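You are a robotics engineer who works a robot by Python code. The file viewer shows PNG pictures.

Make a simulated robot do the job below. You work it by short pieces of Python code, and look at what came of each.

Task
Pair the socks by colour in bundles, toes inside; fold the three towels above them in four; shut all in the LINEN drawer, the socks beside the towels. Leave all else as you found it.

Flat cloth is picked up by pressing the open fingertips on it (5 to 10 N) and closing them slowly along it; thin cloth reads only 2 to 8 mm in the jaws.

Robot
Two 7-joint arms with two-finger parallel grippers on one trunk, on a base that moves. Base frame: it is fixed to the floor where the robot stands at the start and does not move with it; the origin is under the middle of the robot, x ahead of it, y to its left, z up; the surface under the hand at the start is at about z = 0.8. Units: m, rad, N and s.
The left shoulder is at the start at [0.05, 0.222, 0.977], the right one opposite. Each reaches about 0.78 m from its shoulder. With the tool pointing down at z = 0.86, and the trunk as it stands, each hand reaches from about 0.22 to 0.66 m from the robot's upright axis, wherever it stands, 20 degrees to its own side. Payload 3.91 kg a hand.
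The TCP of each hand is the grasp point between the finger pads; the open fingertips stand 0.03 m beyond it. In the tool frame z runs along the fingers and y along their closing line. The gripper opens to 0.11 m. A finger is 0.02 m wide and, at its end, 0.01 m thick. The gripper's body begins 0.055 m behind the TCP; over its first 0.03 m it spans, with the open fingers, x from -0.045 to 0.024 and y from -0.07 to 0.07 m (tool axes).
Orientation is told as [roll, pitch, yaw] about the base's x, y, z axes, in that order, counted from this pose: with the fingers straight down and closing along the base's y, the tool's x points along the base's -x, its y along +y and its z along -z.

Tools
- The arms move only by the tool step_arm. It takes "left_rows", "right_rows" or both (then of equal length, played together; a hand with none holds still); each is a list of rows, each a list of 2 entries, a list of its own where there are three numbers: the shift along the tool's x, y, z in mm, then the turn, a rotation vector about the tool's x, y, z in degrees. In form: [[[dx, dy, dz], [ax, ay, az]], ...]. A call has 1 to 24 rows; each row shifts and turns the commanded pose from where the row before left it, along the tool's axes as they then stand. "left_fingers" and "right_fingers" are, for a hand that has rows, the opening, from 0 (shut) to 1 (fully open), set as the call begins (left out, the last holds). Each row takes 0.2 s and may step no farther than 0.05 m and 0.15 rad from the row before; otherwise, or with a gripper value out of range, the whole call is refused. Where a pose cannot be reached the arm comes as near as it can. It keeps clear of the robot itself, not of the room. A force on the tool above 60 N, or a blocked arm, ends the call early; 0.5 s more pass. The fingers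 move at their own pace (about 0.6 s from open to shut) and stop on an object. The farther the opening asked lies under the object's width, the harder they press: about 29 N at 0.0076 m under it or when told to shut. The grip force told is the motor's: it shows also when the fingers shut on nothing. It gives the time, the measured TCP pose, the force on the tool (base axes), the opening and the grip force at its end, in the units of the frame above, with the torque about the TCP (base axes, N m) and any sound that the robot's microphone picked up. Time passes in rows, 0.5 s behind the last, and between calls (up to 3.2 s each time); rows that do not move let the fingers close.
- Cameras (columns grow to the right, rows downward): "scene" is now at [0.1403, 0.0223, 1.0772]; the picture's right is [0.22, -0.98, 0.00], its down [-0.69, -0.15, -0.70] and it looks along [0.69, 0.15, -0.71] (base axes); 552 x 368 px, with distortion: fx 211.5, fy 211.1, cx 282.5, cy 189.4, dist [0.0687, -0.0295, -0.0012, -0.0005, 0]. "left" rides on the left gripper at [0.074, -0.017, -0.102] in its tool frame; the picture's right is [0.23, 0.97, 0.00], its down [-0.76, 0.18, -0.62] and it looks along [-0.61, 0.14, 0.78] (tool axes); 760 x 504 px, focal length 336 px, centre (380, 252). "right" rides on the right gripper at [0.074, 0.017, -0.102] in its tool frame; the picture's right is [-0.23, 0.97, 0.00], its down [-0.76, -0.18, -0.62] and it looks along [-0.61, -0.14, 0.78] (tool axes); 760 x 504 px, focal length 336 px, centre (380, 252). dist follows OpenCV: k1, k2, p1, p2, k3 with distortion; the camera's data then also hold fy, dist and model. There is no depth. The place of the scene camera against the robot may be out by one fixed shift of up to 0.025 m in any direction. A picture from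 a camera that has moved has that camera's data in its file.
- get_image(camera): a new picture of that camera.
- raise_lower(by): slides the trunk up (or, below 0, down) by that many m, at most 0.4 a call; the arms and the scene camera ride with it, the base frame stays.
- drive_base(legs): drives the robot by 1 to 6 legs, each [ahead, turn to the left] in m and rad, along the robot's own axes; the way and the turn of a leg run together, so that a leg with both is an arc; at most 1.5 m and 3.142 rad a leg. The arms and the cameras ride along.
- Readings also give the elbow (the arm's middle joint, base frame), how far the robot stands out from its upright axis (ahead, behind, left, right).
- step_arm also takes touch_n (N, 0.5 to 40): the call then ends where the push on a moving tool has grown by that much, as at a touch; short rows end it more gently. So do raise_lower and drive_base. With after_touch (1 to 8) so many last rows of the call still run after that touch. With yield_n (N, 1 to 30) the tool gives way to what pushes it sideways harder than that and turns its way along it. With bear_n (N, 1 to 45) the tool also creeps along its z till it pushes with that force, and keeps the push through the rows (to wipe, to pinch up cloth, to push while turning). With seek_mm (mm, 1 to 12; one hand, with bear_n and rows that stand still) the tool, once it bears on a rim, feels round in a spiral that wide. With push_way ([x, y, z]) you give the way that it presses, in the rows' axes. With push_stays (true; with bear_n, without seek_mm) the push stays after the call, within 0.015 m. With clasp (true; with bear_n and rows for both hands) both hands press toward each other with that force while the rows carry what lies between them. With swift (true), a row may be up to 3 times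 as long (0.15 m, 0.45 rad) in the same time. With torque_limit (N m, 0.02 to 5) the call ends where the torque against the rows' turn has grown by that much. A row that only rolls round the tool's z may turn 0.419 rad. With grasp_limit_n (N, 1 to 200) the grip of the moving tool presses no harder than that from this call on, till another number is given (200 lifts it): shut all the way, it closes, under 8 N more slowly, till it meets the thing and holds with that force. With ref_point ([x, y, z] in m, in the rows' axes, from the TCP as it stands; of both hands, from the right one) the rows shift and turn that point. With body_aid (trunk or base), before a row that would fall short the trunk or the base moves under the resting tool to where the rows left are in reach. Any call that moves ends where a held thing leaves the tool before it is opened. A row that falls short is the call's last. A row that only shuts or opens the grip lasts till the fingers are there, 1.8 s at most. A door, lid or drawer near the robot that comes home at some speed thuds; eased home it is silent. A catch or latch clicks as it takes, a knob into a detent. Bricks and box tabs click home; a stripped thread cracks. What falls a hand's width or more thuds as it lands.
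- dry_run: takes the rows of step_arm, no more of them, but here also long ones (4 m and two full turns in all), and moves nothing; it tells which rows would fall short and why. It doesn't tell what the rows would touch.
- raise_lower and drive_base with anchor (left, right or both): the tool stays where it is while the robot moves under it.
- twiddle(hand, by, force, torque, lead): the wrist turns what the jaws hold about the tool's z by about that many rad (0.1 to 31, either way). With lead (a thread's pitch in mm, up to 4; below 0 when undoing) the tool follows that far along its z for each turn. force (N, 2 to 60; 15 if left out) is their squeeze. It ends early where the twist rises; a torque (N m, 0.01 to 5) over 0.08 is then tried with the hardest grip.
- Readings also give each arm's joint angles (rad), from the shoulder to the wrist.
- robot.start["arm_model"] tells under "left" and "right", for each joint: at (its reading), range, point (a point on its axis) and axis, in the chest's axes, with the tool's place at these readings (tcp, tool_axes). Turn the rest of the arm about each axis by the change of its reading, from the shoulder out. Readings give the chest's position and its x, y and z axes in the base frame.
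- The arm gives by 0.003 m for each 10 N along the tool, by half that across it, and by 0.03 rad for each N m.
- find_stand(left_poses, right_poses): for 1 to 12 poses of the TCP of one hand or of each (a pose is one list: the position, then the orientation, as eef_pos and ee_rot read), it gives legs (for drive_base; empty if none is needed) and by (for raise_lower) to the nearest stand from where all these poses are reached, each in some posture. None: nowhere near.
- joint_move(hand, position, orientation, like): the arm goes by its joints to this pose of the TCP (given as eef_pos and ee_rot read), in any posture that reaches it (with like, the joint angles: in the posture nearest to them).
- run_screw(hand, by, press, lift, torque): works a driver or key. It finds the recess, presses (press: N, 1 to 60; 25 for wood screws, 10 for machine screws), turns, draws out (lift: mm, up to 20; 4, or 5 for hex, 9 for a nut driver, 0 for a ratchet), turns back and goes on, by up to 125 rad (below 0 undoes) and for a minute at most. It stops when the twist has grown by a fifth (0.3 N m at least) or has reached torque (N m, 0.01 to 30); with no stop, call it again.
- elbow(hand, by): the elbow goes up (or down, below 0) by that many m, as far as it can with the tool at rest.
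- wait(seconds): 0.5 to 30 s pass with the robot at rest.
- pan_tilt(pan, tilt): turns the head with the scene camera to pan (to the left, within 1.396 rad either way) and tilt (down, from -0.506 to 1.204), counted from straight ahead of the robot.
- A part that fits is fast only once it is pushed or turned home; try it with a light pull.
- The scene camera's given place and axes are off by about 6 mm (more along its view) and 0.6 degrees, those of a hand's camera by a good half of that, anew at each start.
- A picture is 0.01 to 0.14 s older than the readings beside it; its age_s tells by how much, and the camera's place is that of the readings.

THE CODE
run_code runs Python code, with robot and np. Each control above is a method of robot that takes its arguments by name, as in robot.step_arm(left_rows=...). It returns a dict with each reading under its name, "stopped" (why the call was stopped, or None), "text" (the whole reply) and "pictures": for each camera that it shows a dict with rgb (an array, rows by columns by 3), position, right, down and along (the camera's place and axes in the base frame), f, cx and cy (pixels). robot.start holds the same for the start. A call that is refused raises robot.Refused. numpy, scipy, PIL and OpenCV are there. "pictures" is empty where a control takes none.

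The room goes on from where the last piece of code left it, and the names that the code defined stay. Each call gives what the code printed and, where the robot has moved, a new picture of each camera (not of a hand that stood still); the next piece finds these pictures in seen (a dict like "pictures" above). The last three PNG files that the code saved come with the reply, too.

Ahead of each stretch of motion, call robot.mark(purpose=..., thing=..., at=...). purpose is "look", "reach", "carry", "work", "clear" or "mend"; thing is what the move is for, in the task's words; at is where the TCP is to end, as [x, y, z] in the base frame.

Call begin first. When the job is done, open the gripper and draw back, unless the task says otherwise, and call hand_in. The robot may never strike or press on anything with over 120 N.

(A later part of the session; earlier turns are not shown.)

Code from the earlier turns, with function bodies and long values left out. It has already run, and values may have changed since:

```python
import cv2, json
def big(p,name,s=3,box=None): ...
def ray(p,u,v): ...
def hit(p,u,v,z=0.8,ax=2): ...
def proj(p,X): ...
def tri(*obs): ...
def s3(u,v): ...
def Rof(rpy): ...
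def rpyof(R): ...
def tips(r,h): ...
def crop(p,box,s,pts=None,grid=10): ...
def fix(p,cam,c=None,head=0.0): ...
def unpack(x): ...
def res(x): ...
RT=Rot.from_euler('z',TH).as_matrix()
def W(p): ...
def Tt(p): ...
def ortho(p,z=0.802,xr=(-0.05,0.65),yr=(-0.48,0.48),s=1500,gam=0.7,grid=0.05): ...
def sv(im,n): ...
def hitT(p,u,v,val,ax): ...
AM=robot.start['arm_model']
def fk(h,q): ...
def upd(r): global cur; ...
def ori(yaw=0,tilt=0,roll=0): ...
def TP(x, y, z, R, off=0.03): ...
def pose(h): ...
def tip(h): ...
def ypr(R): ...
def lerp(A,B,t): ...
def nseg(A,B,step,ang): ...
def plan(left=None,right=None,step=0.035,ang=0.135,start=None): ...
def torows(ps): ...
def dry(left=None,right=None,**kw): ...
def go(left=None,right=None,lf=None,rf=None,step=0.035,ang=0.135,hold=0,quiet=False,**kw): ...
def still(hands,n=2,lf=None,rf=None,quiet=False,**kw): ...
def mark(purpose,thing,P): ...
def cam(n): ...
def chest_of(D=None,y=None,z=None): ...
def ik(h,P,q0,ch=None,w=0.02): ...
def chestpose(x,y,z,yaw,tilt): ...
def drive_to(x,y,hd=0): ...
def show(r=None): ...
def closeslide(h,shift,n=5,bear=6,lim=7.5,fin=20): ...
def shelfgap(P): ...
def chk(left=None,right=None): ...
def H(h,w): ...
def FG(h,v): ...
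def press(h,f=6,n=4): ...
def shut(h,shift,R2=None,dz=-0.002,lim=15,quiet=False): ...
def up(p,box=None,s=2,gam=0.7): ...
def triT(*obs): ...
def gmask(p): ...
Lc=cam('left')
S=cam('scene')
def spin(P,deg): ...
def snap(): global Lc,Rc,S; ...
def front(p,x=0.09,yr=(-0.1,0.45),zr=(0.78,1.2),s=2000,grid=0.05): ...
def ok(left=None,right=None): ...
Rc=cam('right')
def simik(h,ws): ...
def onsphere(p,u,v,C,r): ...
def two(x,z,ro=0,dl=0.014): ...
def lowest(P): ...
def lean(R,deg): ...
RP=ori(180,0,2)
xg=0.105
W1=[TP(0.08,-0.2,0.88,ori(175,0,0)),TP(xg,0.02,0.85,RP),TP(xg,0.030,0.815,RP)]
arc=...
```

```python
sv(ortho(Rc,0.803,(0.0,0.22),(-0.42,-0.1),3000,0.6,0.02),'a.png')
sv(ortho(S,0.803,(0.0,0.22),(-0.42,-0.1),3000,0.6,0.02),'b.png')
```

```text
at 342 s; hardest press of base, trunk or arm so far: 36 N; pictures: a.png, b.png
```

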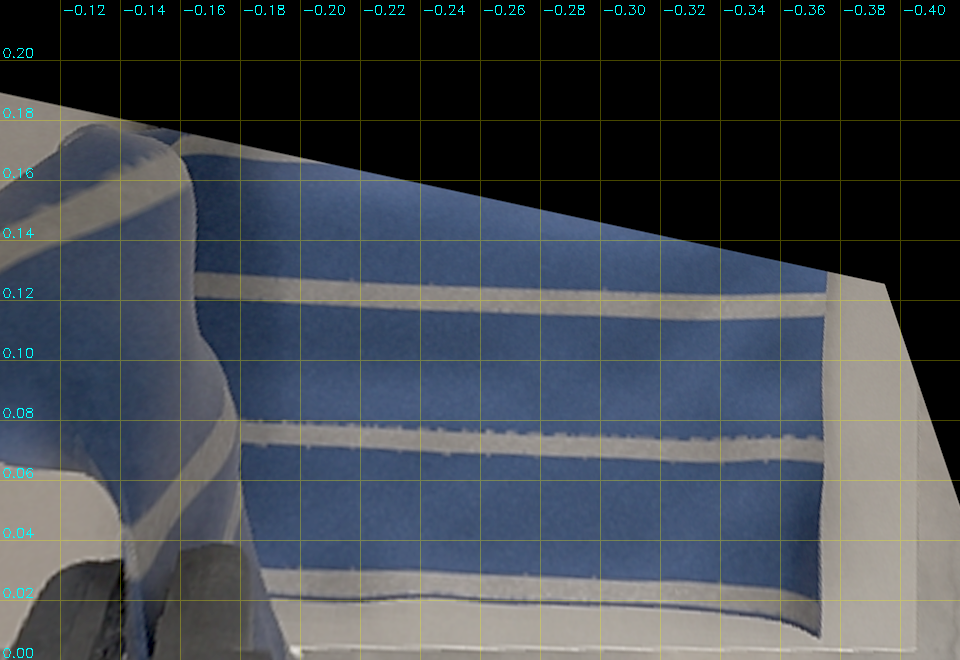

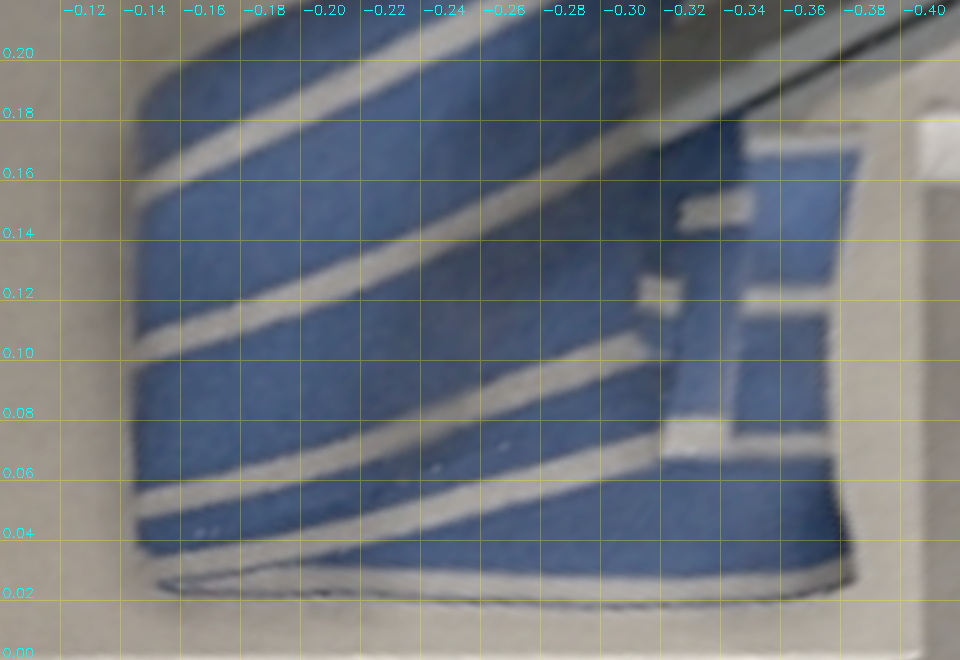

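```python
RE=ori(180,0,-45)
wl=[TP(0.104,-0.28,0.905,ori(180,0,-30)),TP(0.103,-0.32,0.855,ori(180,0,-40)),TP(0.102,-0.336,0.820,RE)]
wo=[TP(0.102,-0.375,0.835,RE),TP(0.102,-0.40,0.875,RE)]
ok(None,wl+wo)
go(None,wl,step=0.018,quiet=True)
mark('clear','blue towel',wo[-1])
still(['right'],2,rf=0.2,grasp_limit_n=200,quiet=True)
go(None,wo,step=[0.012,0.025])
snap();sv(ortho(S,0.803,(-0.02,0.22),(-0.44,-0.1),3000,0.6,0.02),'a.png')
```

```text
shelf gap {'right': np.float64(0.108)} DRY every row is in reach
rows 6
t 347.6 stopped: None
  left tip [0.2689 0.3582 1.2127] ypr [ 9.7 40.6  0. ] F [2.3, 1.6, 1.3] w 0.05 g 0.0 q [1.49, 1.08, -0.91, 1.99, 1.16, -1.72, 0.89] elb [-0.03  0.52  1.23]
  right tip [ 0.1018 -0.4007  0.8755] ypr [179.8   0.2 -44.9] F [1.4, 1.4, -1.2] w 0.0215 g 0.0 q [0.68, 1.42, -1.23, 1.18, -0.7, 1.36, -0.57] elb [-0.13 -0.47  1.18]
at 348 s; hardest press of base, trunk or arm so far: 36 N; pictures: scene, right, a.png
```

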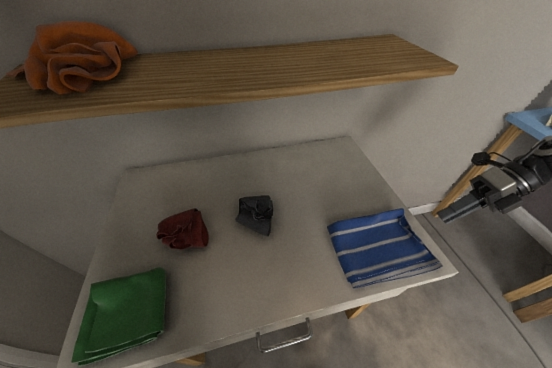

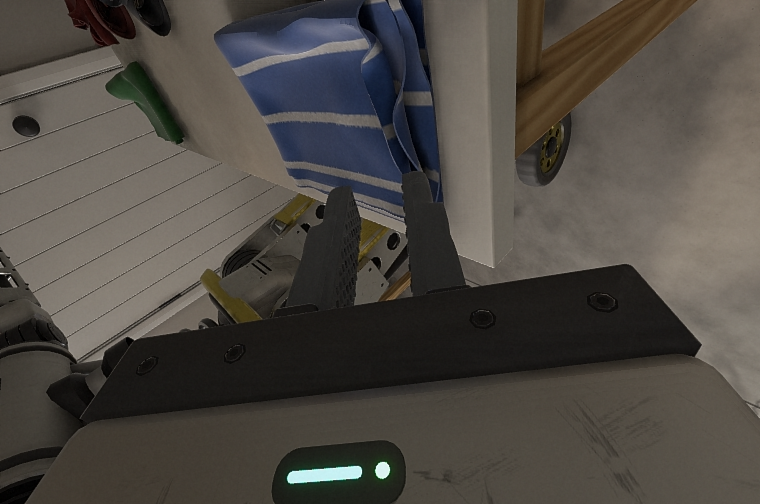

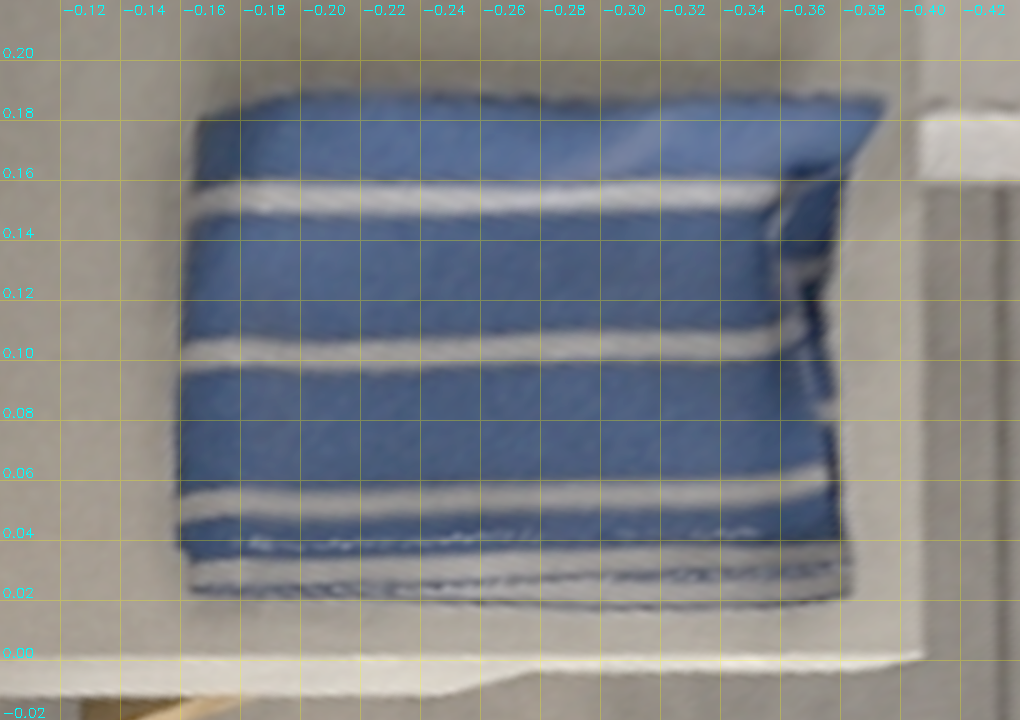

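```python
snap()
sv(crop(Rc,(300,0,470,200),5,None,10),'a.png')
sv(crop(S,(0,10,160,110),8,None,10),'b.png')
im=crop(Lc,(140,60,430,260),4,None,20);sv(im,'c.png')
```

```text
at 348 s; hardest press of base, trunk or arm so far: 36 N; pictures: a.png, b.png, c.png
```

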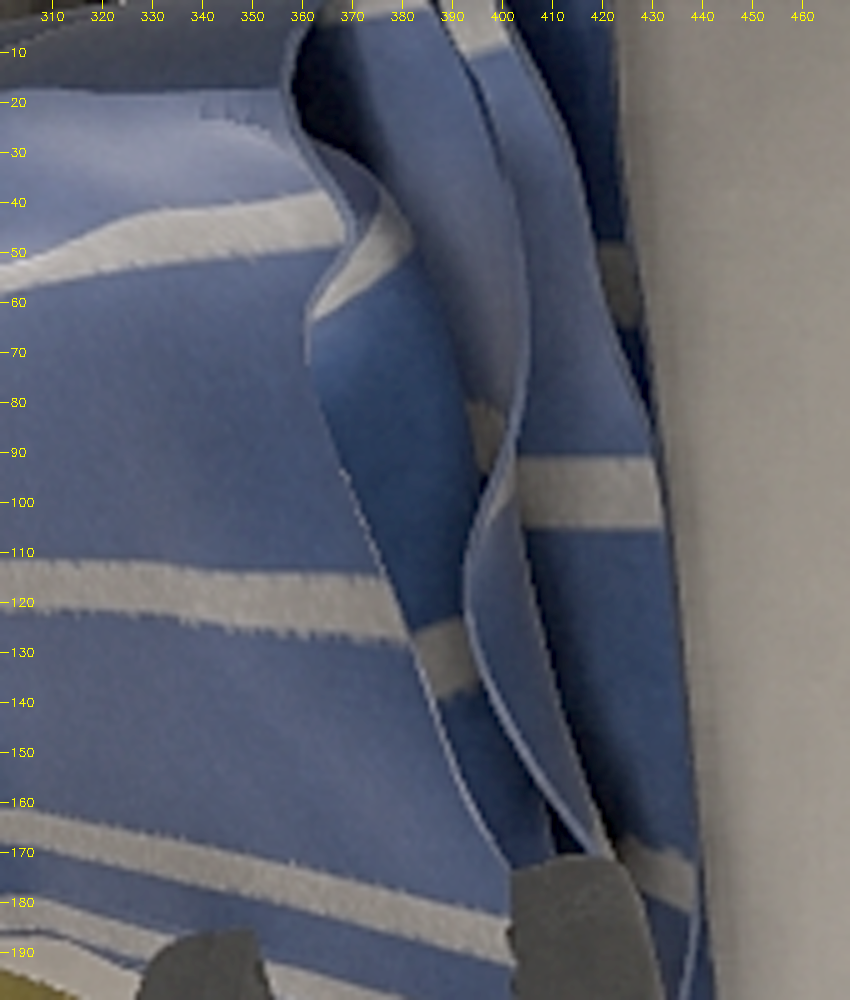

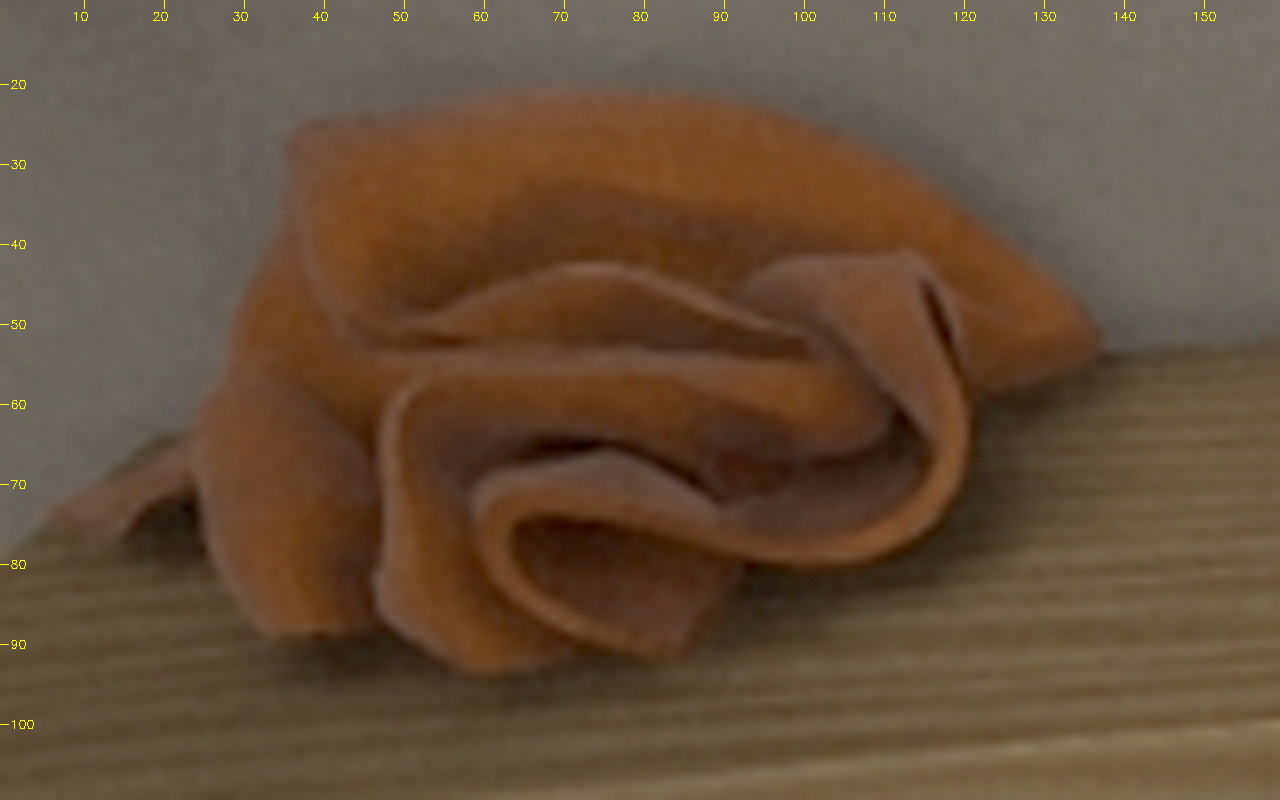

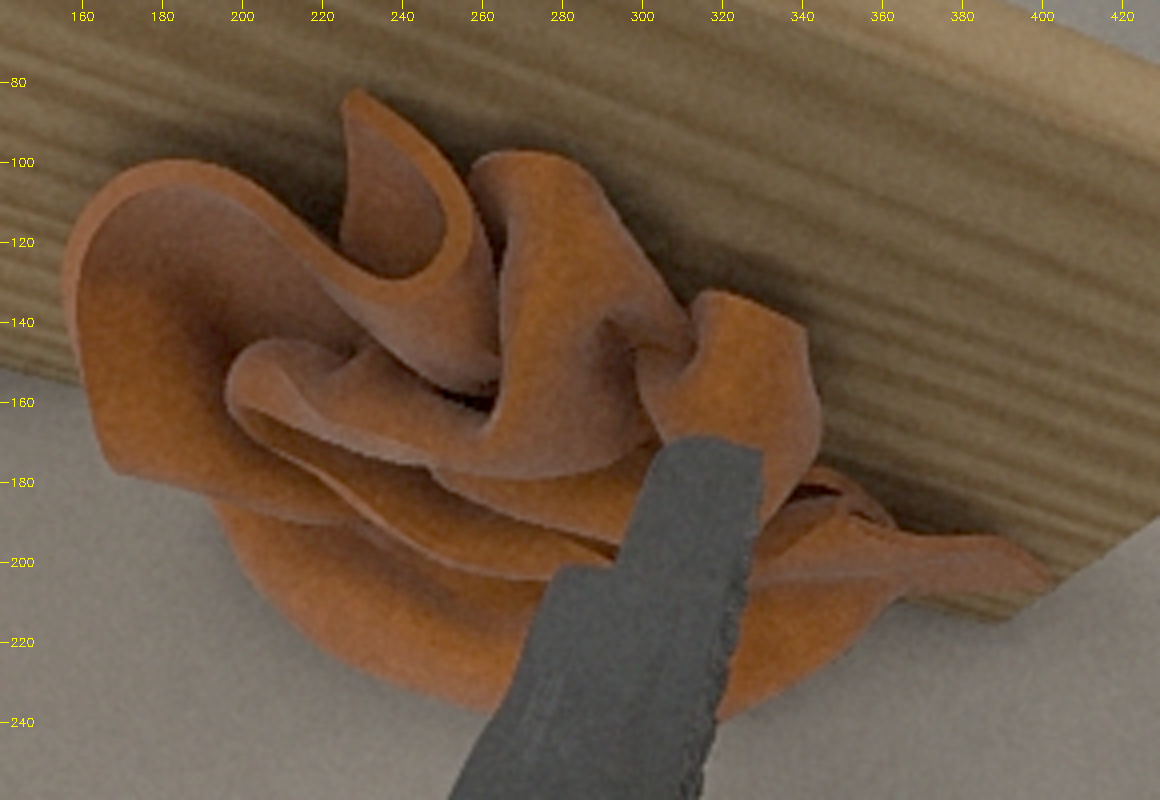

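```python
for a,b in [((85,91),(228,83)),((92,80.5),(226,119)),((74,89),(246,100)),((64,82),(255,113)),((61,73),(246,127)),((70,72),(230,131)),((100,78.5),(185,103)),((118,65),(158,128)),((114,42),(168,176)),((60,93),(272,98)),((7,74),(402,204))]:
    print(a,b,triT((S,*a),(Lc,*b)))
print(hitT(Lc,228,83,1.124,2),hitT(S,85,91,1.124,2),hitT(Lc,226,119,1.124,2),hitT(S,92,80.5,1.124,2))
sv(np.hstack([ortho(Lc,1.125,(0.3,0.56),(0.17,0.47),2500,0.6,0.02),ortho(S,1.125,(0.3,0.56),(0.17,0.47),2500,0.6,0.02)]),'a.png')
print(Tt(np.array(Lc['position'])),Tt(np.array(S['position'])))
```

```text
(85, 91) (228, 83) (array([0.3692, 0.2633, 1.1208]), [array([0. , 0.3]), array([-0.3,  0.6])])
(92, 80.5) (226, 119) (array([0.4068, 0.2606, 1.1257]), [array([-0.3, -1.1]), array([ 0.9, -2.2])])
(74, 89) (246, 100) (array([0.3702, 0.277 , 1.1267]), [array([-0.1, -0.6]), array([ 0.6, -1.3])])
(64, 82) (255, 113) (array([0.369 , 0.2844, 1.1373]), [array([0.2, 0.8]), array([-0.8,  1.7])])
(61, 73) (246, 127) (array([0.3704, 0.2808, 1.1498]), [array([0.3, 1.5]), array([-1.3,  2.9])])
(70, 72) (230, 131) (array([0.3782, 0.2706, 1.1499]), [array([-0. , -0.1]), array([ 0. , -0.2])])
(100, 78.5) (185, 103) (array([0.3864, 0.2369, 1.1342]), [array([-0.2, -0.7]), array([ 0.5, -1.4])])
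(118, 65) (158, 128) (array([0.4242, 0.2123, 1.1418]), [array([-0.2, -0.8]), array([ 0.5, -1.6])])
(114, 42) (168, 176) (array([0.4672, 0.2153, 1.1665]), [array([-0.1, -0.2]), array([ 0.1, -0.3])])
(60, 93) (272, 98) (array([0.3585, 0.2942, 1.1265]), [array([-0. , -0.3]), array([ 0.3, -0.7])])
(7, 74) (402, 204) (array([0.5047, 0.4538, 1.1194]), [array([-0. , -0.1]), array([ 0.1, -0.1])])
[0.3631 0.2648 1.124 ] [0.3621 0.2593 1.124 ] [0.4143 0.2589 1.124 ] [0.4062 0.261  1.124 ]
[0.1339 0.3157 1.2644] [-0.0839  0.018   1.2965]
at 348 s; hardest press of base, trunk or arm so far: 36 N; pictures: a.png
```

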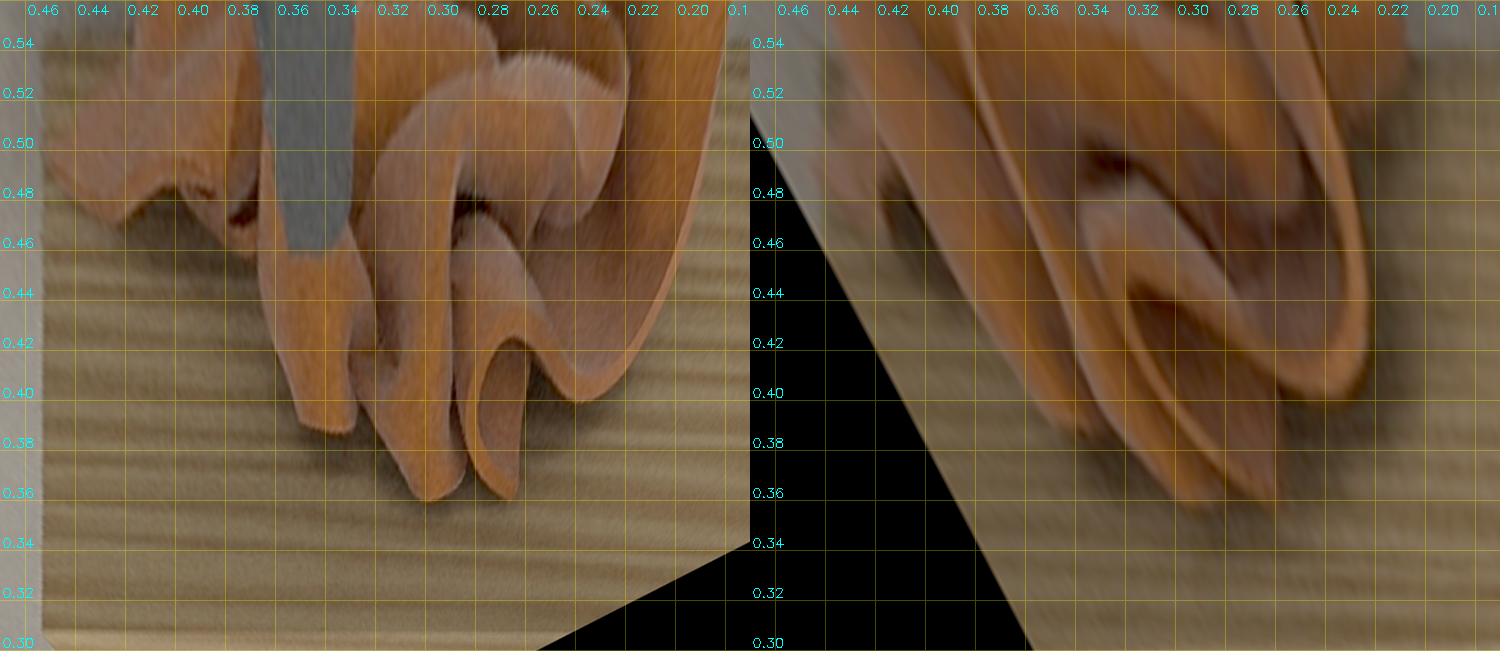

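```python
RO=ori(10,58,0)
ax=RT.T@RO[:,2];print(ax)
G=np.array([0.386,0.272,1.132]);st=G-0.045*ax
Lw=[TP(*st,RO)]
simik('left',Lw);simik('left',Lw+[TP(*G,RO)]);ok(Lw,None)
mark('reach','orange towel',TP(*G,RO))
go(Lw,None,lf=0.35,step=0.03)
snap();sv(up(Lc,(220,40,540,300),4,0.6),'a.png')
```

```text
[ 0.8352  0.1473 -0.5299]
left q [ 1.33  0.82 -1.12  1.99  0.57 -1.52  1.16] maxerr 0.0 elb [0.03 0.47 1.18] wrist [0.16 0.23 1.27] wrist zmin 1.272
left q [ 1.3   0.78 -1.15  1.84  0.53 -1.39  1.13] maxerr 0.0 elb [0.03 0.46 1.17] wrist [0.2  0.24 1.25] wrist zmin 1.249
shelf gap {'left': np.float64(0.026)} DRY every row is in reach
rows 5
t 349.1 stopped: None
  left tip [0.3487 0.2654 1.1555] ypr [10.2 57.6  0. ] F [3.0, 0.2, 1.0] w 0.0389 g 0.1 q [1.32, 0.81, -1.1, 1.99, 0.57, -1.53, 1.15] elb [0.03 0.47 1.18]
  right tip [ 0.1018 -0.4004  0.8753] ypr [179.8   0.2 -44.9] F [0.5, -0.1, -0.5] w 0.0215 g 0.0 q [0.68, 1.41, -1.23, 1.18, -0.7, 1.36, -0.57] elb [-0.13 -0.47  1.18]
at 349 s; hardest press of base, trunk or arm so far: 36 N; pictures: scene, left, a.png
```

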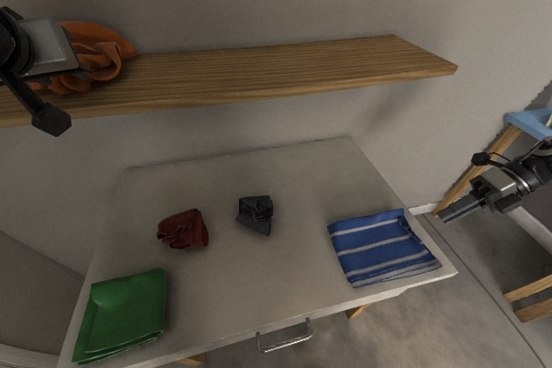

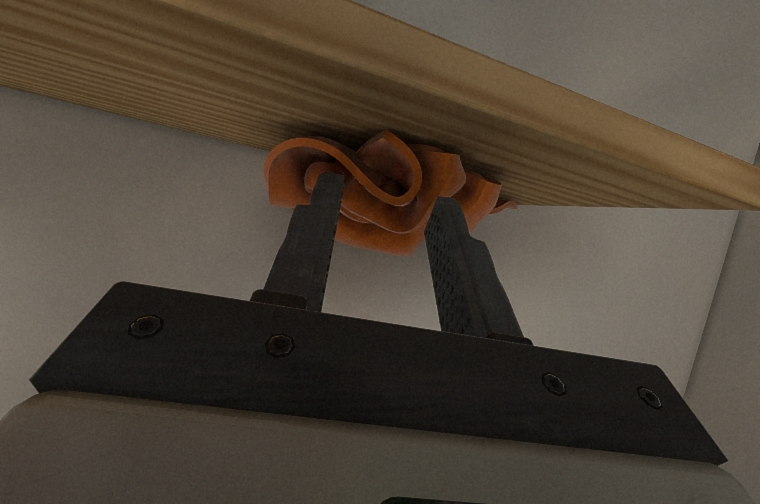

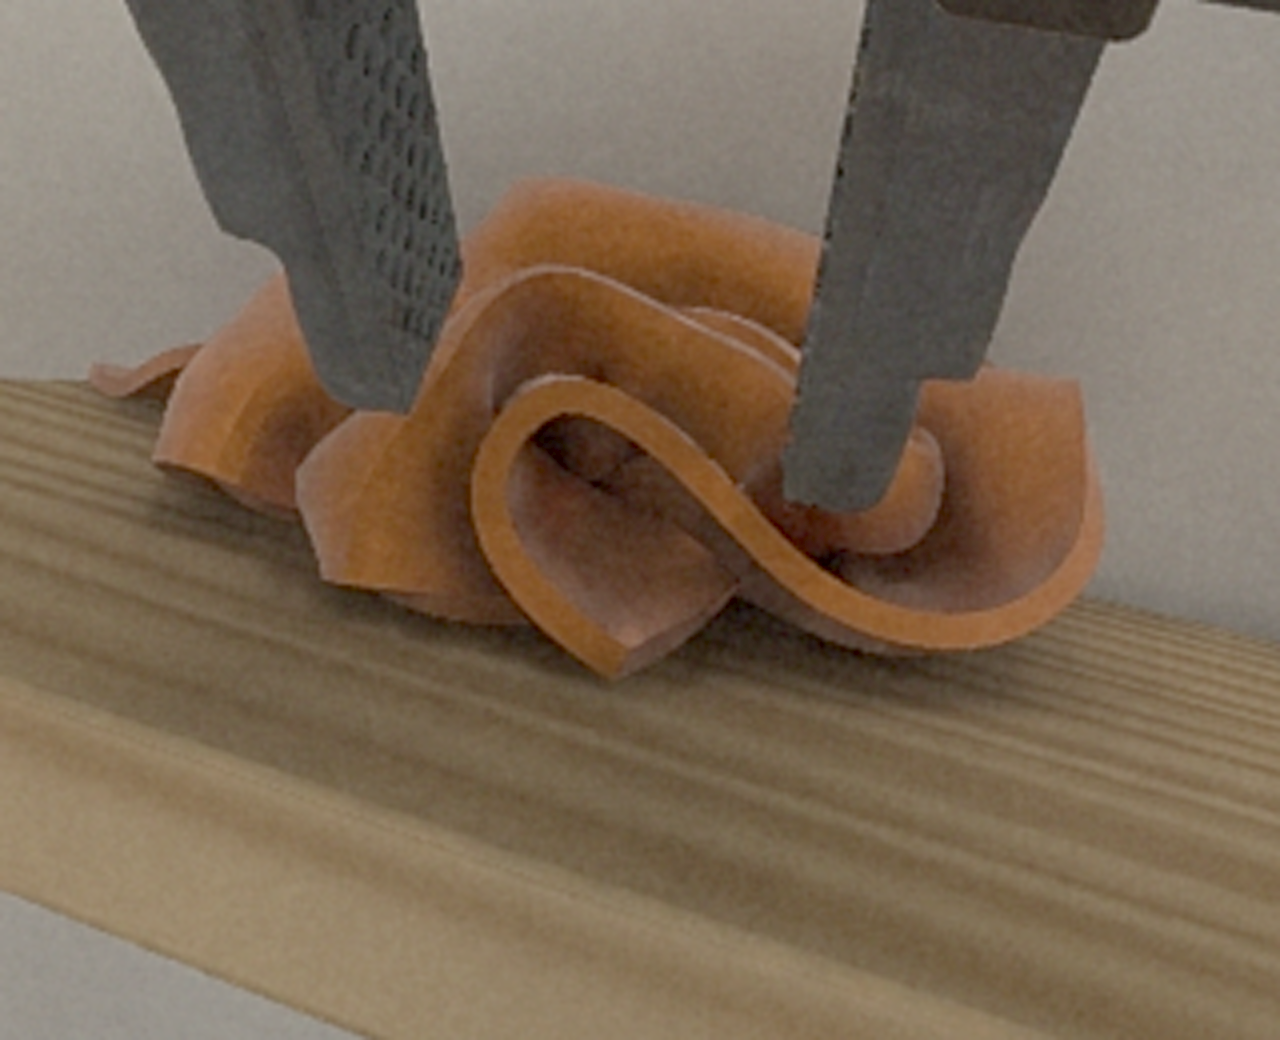

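```python
f_=lambda X,Y:(540-X/4-0.5,300-Y/4-0.5)
for n,(X,Y),x in [('outer',(472,480),.37),('inner',(508,480),.37),('corner',(620,672),.367),('topin',(575,412),.372),('topin2',(680,480),.379),('lobe',(325,580),.359),('lobe2',(298,480),.36),('low',(540,620),.37)]:
    print(n,np.round(hitT(Lc,*f_(X,Y),x,0),4))
RO=ori(-3,70,0);ax=RT.T@RO[:,2]
G=np.array([0.389,0.2805,1.1365]);st=G-0.04*ax
Lw=[TP(*st,RO),TP(*G,RO)];print(st)
simik('left',Lw);ok(Lw,None)
```

```text
outer [0.37   0.2891 1.1392]
inner [0.37   0.2841 1.1403]
corner [0.367  0.2638 1.1217]
topin [0.372  0.2777 1.1505]
topin2 [0.379  0.264  1.1443]
lobe [0.359  0.3011 1.1247]
lobe2 [0.36   0.3083 1.1355]
low [0.37   0.2762 1.1244]
[0.3515 0.2825 1.1502]
left q [ 1.17  0.96 -1.12  1.93  0.4  -0.98  1.07] maxerr 0.0 elb [-0.01  0.5   1.16] wrist [0.18 0.29 1.21] wrist zmin 1.212
shelf gap {'left': np.float64(0.006)} DRY every row is in reach
at 349 s; hardest press of base, trunk or arm so far: 36 N; pictures: scene
```

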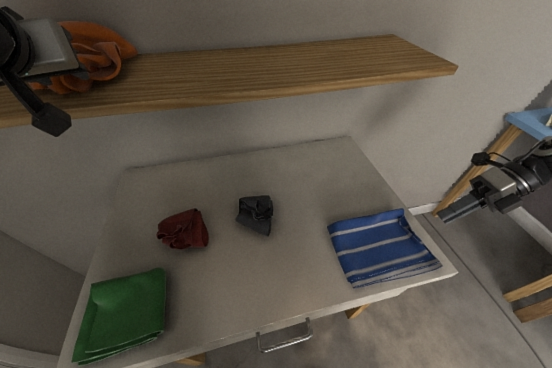

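```python
G=np.array([0.390,0.284,1.139]);st=G-0.038*ax
Lw=[TP(*st,RO),TP(*G,RO)]
ok(Lw,None)
go(Lw,None,lf=0.15,step=[0.01,0.01],quiet=True)
L0=cam('left')
still(['left'],3,lf=0,grasp_limit_n=200)
snap();sv(np.hstack([up(L0,(270,80,490,300),3,0.6),up(Lc,(270,80,490,300),3,0.6)]),'a.png')
```

```text
shelf gap {'left': np.float64(0.009)} DRY every row is in reach
t 352.0 stopped: None
  left tip [0.3898 0.2839 1.1394] ypr [-3.3 70.3 -0. ] F [4.0, 1.5, 2.0] w 0.0026 g 21.0 q [1.18, 0.97, -1.12, 1.93, 0.41, -0.97, 1.07] elb [-0.01  0.5   1.16]
  right tip [ 0.1018 -0.4005  0.8751] ypr [179.8   0.3 -44.9] F [1.5, 0.8, 0.8] w 0.0215 g 0.0 q [0.68, 1.42, -1.23, 1.19, -0.7, 1.36, -0.57] elb [-0.13 -0.47  1.18]
at 352 s; hardest press of base, trunk or arm so far: 36 N; pictures: scene, left, a.png
```

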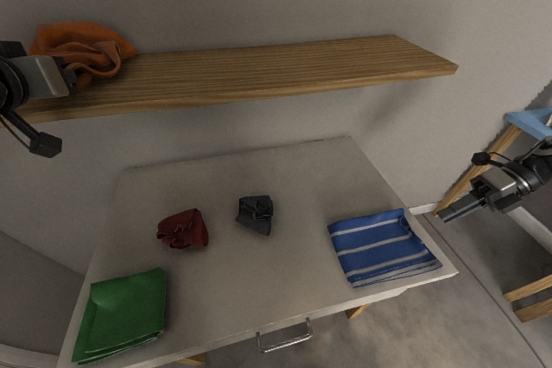

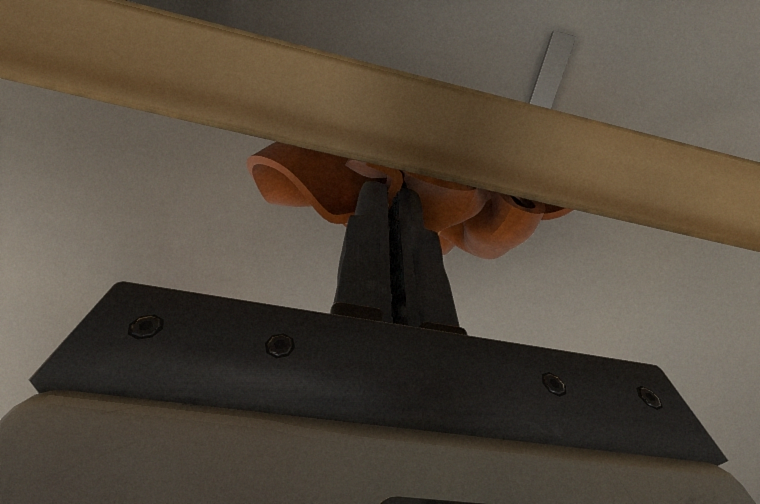

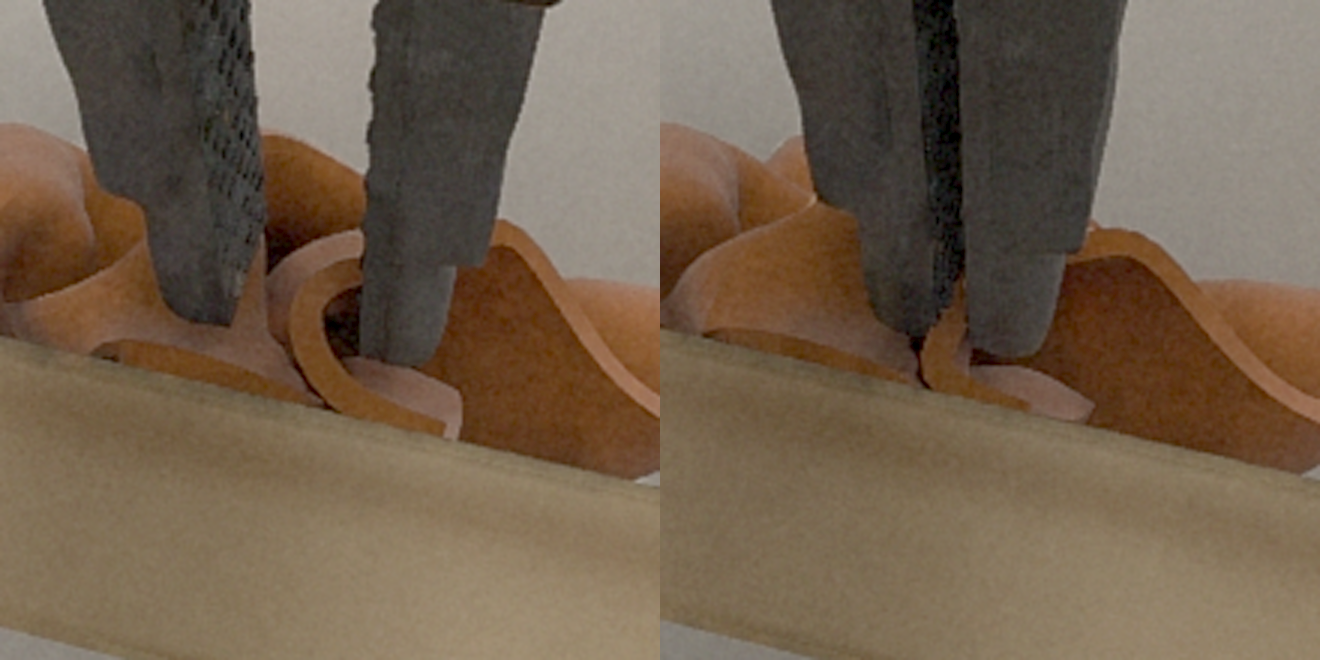

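```python
for h in('left','right'):print(h,np.round(AM[h]['range'],2).tolist())
lift=[TP(0.385,0.28,1.2,ori(-8,68,0)),TP(0.35,0.24,1.34,ori(-20,62,0)),TP(0.27,0.16,1.38,ori(-40,55,0))]
for nm,end in [('a',TP(0.13,0.07,1.23,ori(-90,30,0))),('b',TP(0.13,0.07,1.23,ori(-80,15,0))),('c',TP(0.13,0.05,1.23,ori(-70,45,0))),('d',TP(0.13,0.05,1.23,lean(ori(-90,20,0),15)))]:
    print(nm,end=' ');simik('left',lift+[TP(0.17,0.09,1.34,ori(-65,45,0)),end])
hang=lift+[TP(0.17,0.09,1.34,ori(-65,45,0)),TP(0.13,0.05,1.23,ori(-80,35,0))]
for ws in ([TP(0.08,0.15,1.12,ori(-90,15,0))],[TP(0.08,0.15,1.12,ori(-90,15,0)),TP(0.035,0.15,1.07,ori(-90,15,0)),TP(0.185,0.15,0.94,ori(-90,15,0)),TP(0.05,0.15,0.83,lean(ori(-90,15,0),45))]):
    simik('left',hang+ws)
```

```text
left [[-1.15, 2.97], [-0.4, 2.57], [-2.57, 2.57], [0.03, 2.51], [-2.86, 2.86], [-2.01, 2.01], [-3.0, 3.0]]
right [[-1.15, 2.97], [-0.4, 2.57], [-2.57, 2.57], [0.03, 2.51], [-2.86, 2.86], [-2.01, 2.01], [-3.0, 3.0]]
a left q [ 1.64  0.56 -0.96  1.88  1.94 -1.64 -0.13] maxerr 0.0 elb [0.08 0.41 1.26] wrist [0.13 0.18 1.42] wrist zmin 1.231
b left q [ 1.8   0.43 -1.09  1.79  1.92 -1.81  0.1 ] maxerr 0.0 elb [0.08 0.37 1.3 ] wrist [0.12 0.13 1.44] wrist zmin 1.231
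c left q [ 1.57  0.69 -0.94  2.16  1.71 -1.33  0.3 ] maxerr 0.0 elb [0.06 0.44 1.24] wrist [0.08 0.2  1.39] wrist zmin 1.231
d left q [ 1.8   0.45 -1.07  1.97  1.75 -1.68 -0.03] maxerr 0.0 elb [0.08 0.38 1.3 ] wrist [0.08 0.13 1.43] wrist zmin 1.231
left q [ 1.51  0.81 -1.07  2.25  1.86 -1.69 -0.09] maxerr 0.0 elb [0.03 0.47 1.22] wrist [0.08 0.21 1.33] wrist zmin 1.231
left q [ 0.48  0.91 -1.74  2.34 -0.48 -1.22  0.16] maxerr 0.0001 elb [-0.1   0.49  1.05] wrist [-0.1   0.21  0.98] wrist zmin 0.98
at 352 s; hardest press of base, trunk or arm so far: 36 N; pictures: none, as the robot has not moved
```

```python
hang=lift+[TP(0.17,0.11,1.34,ori(-62,35,0)),TP(0.12,0.09,1.215,ori(-80,15,0))]
ok(hang,None)
for y_,s in((90,1),(-90,-1)):
    st_=[TP(0.12,-0.17,0.97,ori(y_,s*75,0))]
    rest=[TP(0.12,0.03,0.96,ori(y_,s*80,0)),TP(0.08,-0.1,1.12,ori(y_,s*40,0)),TP(0.035,-0.1,1.07,ori(y_,s*40,0)),TP(0.185,-0.1,0.94,ori(y_,s*40,0)),TP(0.05,-0.1,0.83,lean(ori(y_,s*40,0),42))]
    for k in range(0,6): simik('right',st_+rest[:k])
    print()
mark('carry','orange towel',hang[-1])
go(hang,None,step=[0.02,0.03,0.025,0.02,0.02])
snap()
```

```text
shelf gap {'left': np.float64(0.009)} DRY every row is in reach
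right q [ 0.75  1.36 -1.31  1.72 -0.31  1.08  1.14] maxerr 0.0 elb [-0.12 -0.47  1.17] wrist [ 0.12 -0.38  1.03] wrist zmin 1.027
right q [ 0.78  0.94 -1.4   1.89 -0.45  0.56  1.29] maxerr 0.0 elb [-0.04 -0.41  1.09] wrist [ 0.12 -0.19  1.  ] wrist zmin 0.998
right q [ 1.81  1.36 -1.57  2.31 -0.97  1.13  2.48] maxerr 0.0001 elb [-0.1  -0.47  1.25] wrist [ 0.08 -0.24  1.29] wrist zmin 0.998
right q [ 1.71  1.48 -1.65  2.46 -1.07  1.04  2.43] maxerr 0.0095 elb [-0.13 -0.47  1.23] wrist [ 0.05 -0.24  1.24] wrist zmin 0.998
right q [ 1.42  1.06 -1.78  1.84 -1.1   0.83  2.06] maxerr 0.0095 elb [-0.02 -0.43  1.2 ] wrist [ 0.18 -0.24  1.11] wrist zmin 0.998
right q [-0.44  1.11 -0.59  2.2  -2.83  0.19  2.39] maxerr 0.0095 elb [-0.22 -0.44  1.09] wrist [-0.06 -0.24  0.96] wrist zmin 0.955

right q [ 0.59  1.35 -1.11  1.72 -0.36  1.1  -1.96] maxerr 0.0 elb [-0.12 -0.47  1.16] wrist [ 0.12 -0.38  1.03] wrist zmin 1.027
right q [ 0.67  0.93 -1.26  1.89 -0.59  0.6  -1.74] maxerr 0.0 elb [-0.05 -0.41  1.08] wrist [ 0.12 -0.19  1.  ] wrist zmin 0.998
right q [ 1.57  1.35 -1.32  2.31 -1.    1.18 -0.63] maxerr 0.0001 elb [-0.09 -0.47  1.23] wrist [ 0.08 -0.24  1.29] wrist zmin 0.998
right q [ 1.46  1.48 -1.4   2.46 -1.09  1.06 -0.7 ] maxerr 0.0095 elb [-0.13 -0.47  1.22] wrist [ 0.05 -0.24  1.24] wrist zmin 0.998
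right q [ 1.24  1.07 -1.55  1.84 -1.2   0.91 -1.04] maxerr 0.0095 elb [-0.02 -0.43  1.17] wrist [ 0.18 -0.24  1.11] wrist zmin 0.998
right q [-0.45  1.1  -0.58  2.2  -2.79  0.19 -0.8 ] maxerr 0.0095 elb [-0.22 -0.44  1.09] wrist [-0.06 -0.24  0.96] wrist zmin 0.955

rows 28
t 358.5 stopped: None
  left tip [0.1208 0.0888 1.2145] ypr [-80.1  14.7  -0.1] F [1.3, 1.8, 1.5] w 0.0026 g 20.4 q [1.8, 0.52, -1.13, 1.89, 1.95, -1.76, 0.09] elb [0.07 0.4  1.3 ]
  right tip [ 0.1018 -0.4004  0.875 ] ypr [179.8   0.3 -45. ] F [0.6, 1.4, 0.3] w 0.0215 g 0.1 q [0.68, 1.41, -1.23, 1.18, -0.7, 1.36, -0.57] elb [-0.13 -0.47  1.18]
at 359 s; hardest press of base, trunk or arm so far: 36 N; pictures: scene, left
```

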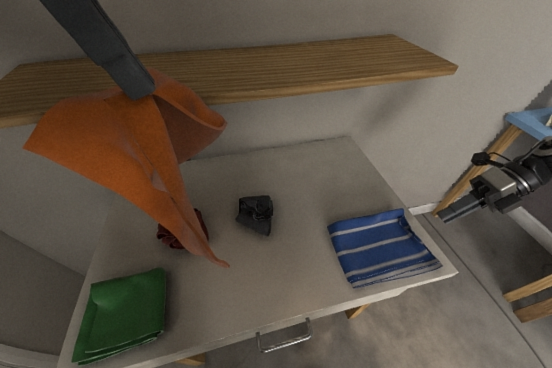

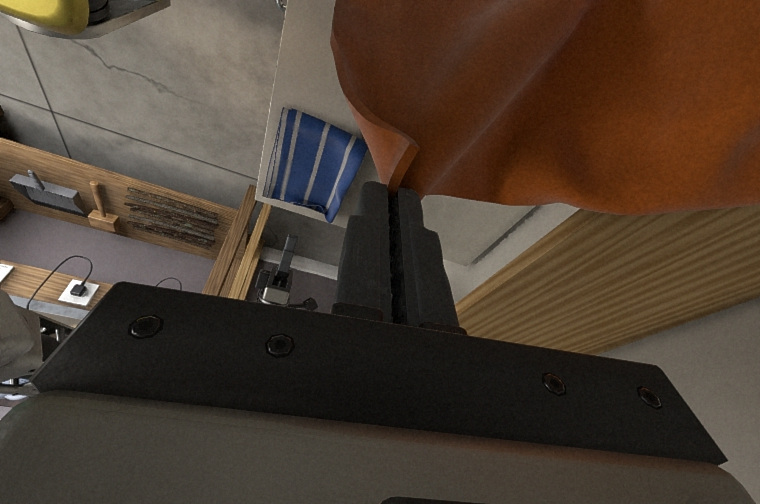

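```python
RH=ori(-90,-80,0)
Rw=[TP(0.11,-0.33,0.93,ori(-150,-25,-45)),TP(0.12,-0.16,0.99,RH)]
simik('right',Rw);ok(None,Rw)
mark('reach','orange towel',TP(0.12,0.0,0.96,RH))
go(None,Rw,rf=0.7,step=0.035,quiet=True)
upd(robot.wait(seconds=3))
snap();sv(np.hstack([cv2.resize(S['rgb'][40:300,0:300],None,fx=2.4,fy=2.4,interpolation=cv2.INTER_CUBIC)[:620],np.pad(Rc['rgb'],((0,116),(0,0),(0,0)))]),'a.png')
```

```text
right q [ 0.57  1.34 -1.09  1.74 -0.28  1.11 -1.99] maxerr 0.0002 elb [-0.12 -0.47  1.16] wrist [ 0.12 -0.38  1.03] wrist zmin 1.028
shelf gap {'right': np.float64(0.115)} DRY every row is in reach
at 369 s; hardest press of base, trunk or arm so far: 36 N; pictures: scene, right, a.png
```

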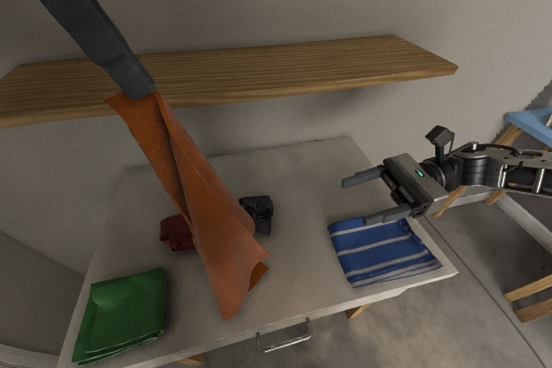

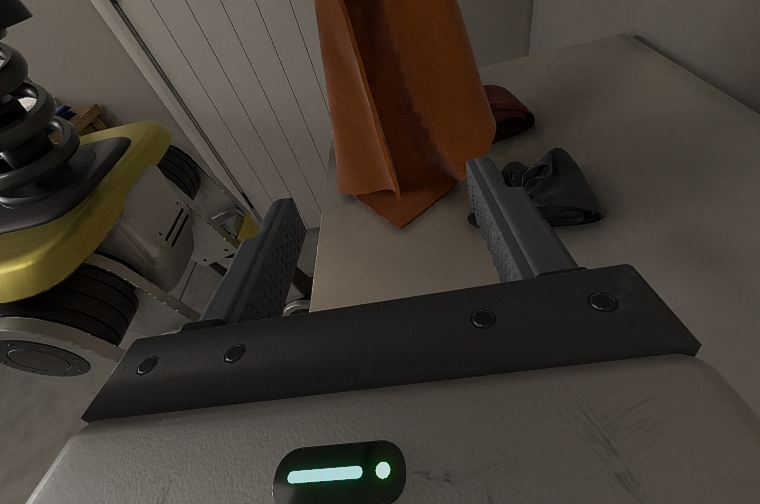

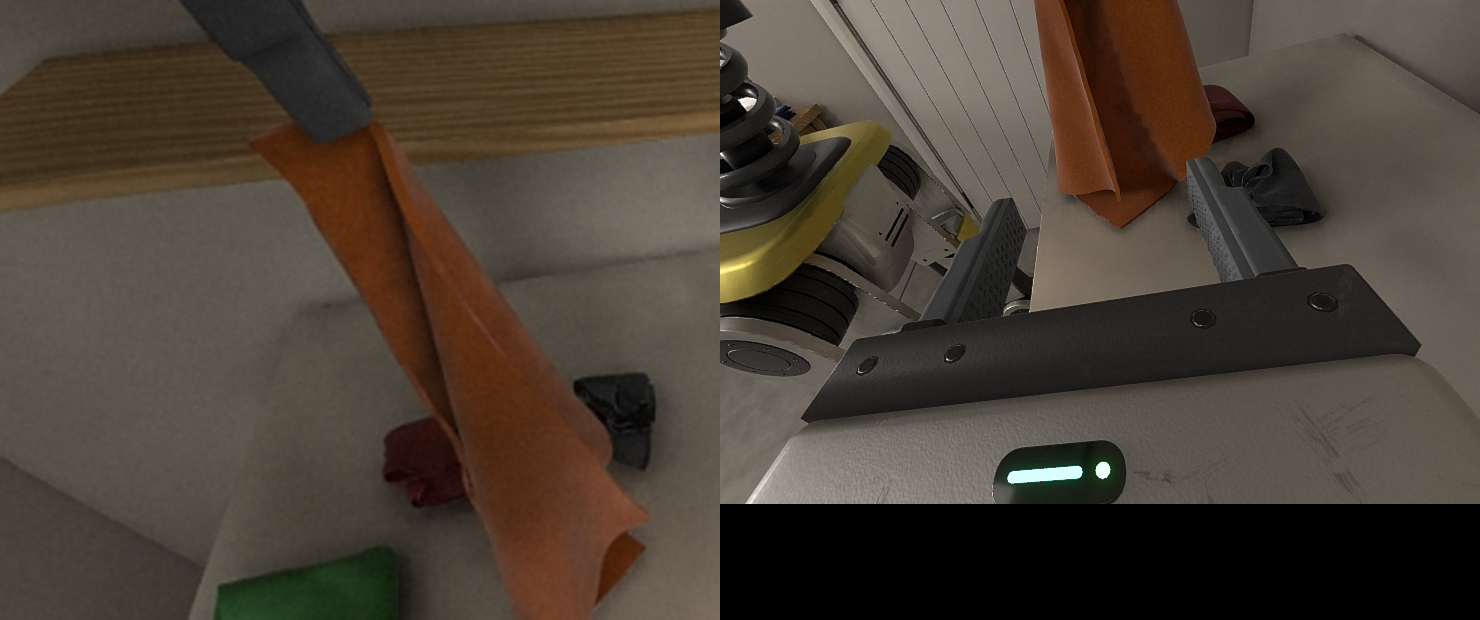

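```python
sv(crop(Rc,(300,0,520,250),4,None,10),'a.png');sv(crop(S,(180,180,300,330),7,None,10),'b.png');sv(Lc['rgb'],'c.png')
print(triT((S,270,257),(Rc,398,199)),triT((S,268,268),(Rc,402,228)));print(tip('left'))
```

```text
(array([0.1116, 0.001 , 0.8549]), [array([-0.6, -0.9]), array([-1.6,  1.4])]) (array([0.1083, 0.0085, 0.8046]), [array([-0.4, -0.6]), array([-1. ,  0.8])])
[0.1209 0.0892 1.2147]
at 369 s; hardest press of base, trunk or arm so far: 36 N; pictures: a.png, b.png, c.png
```

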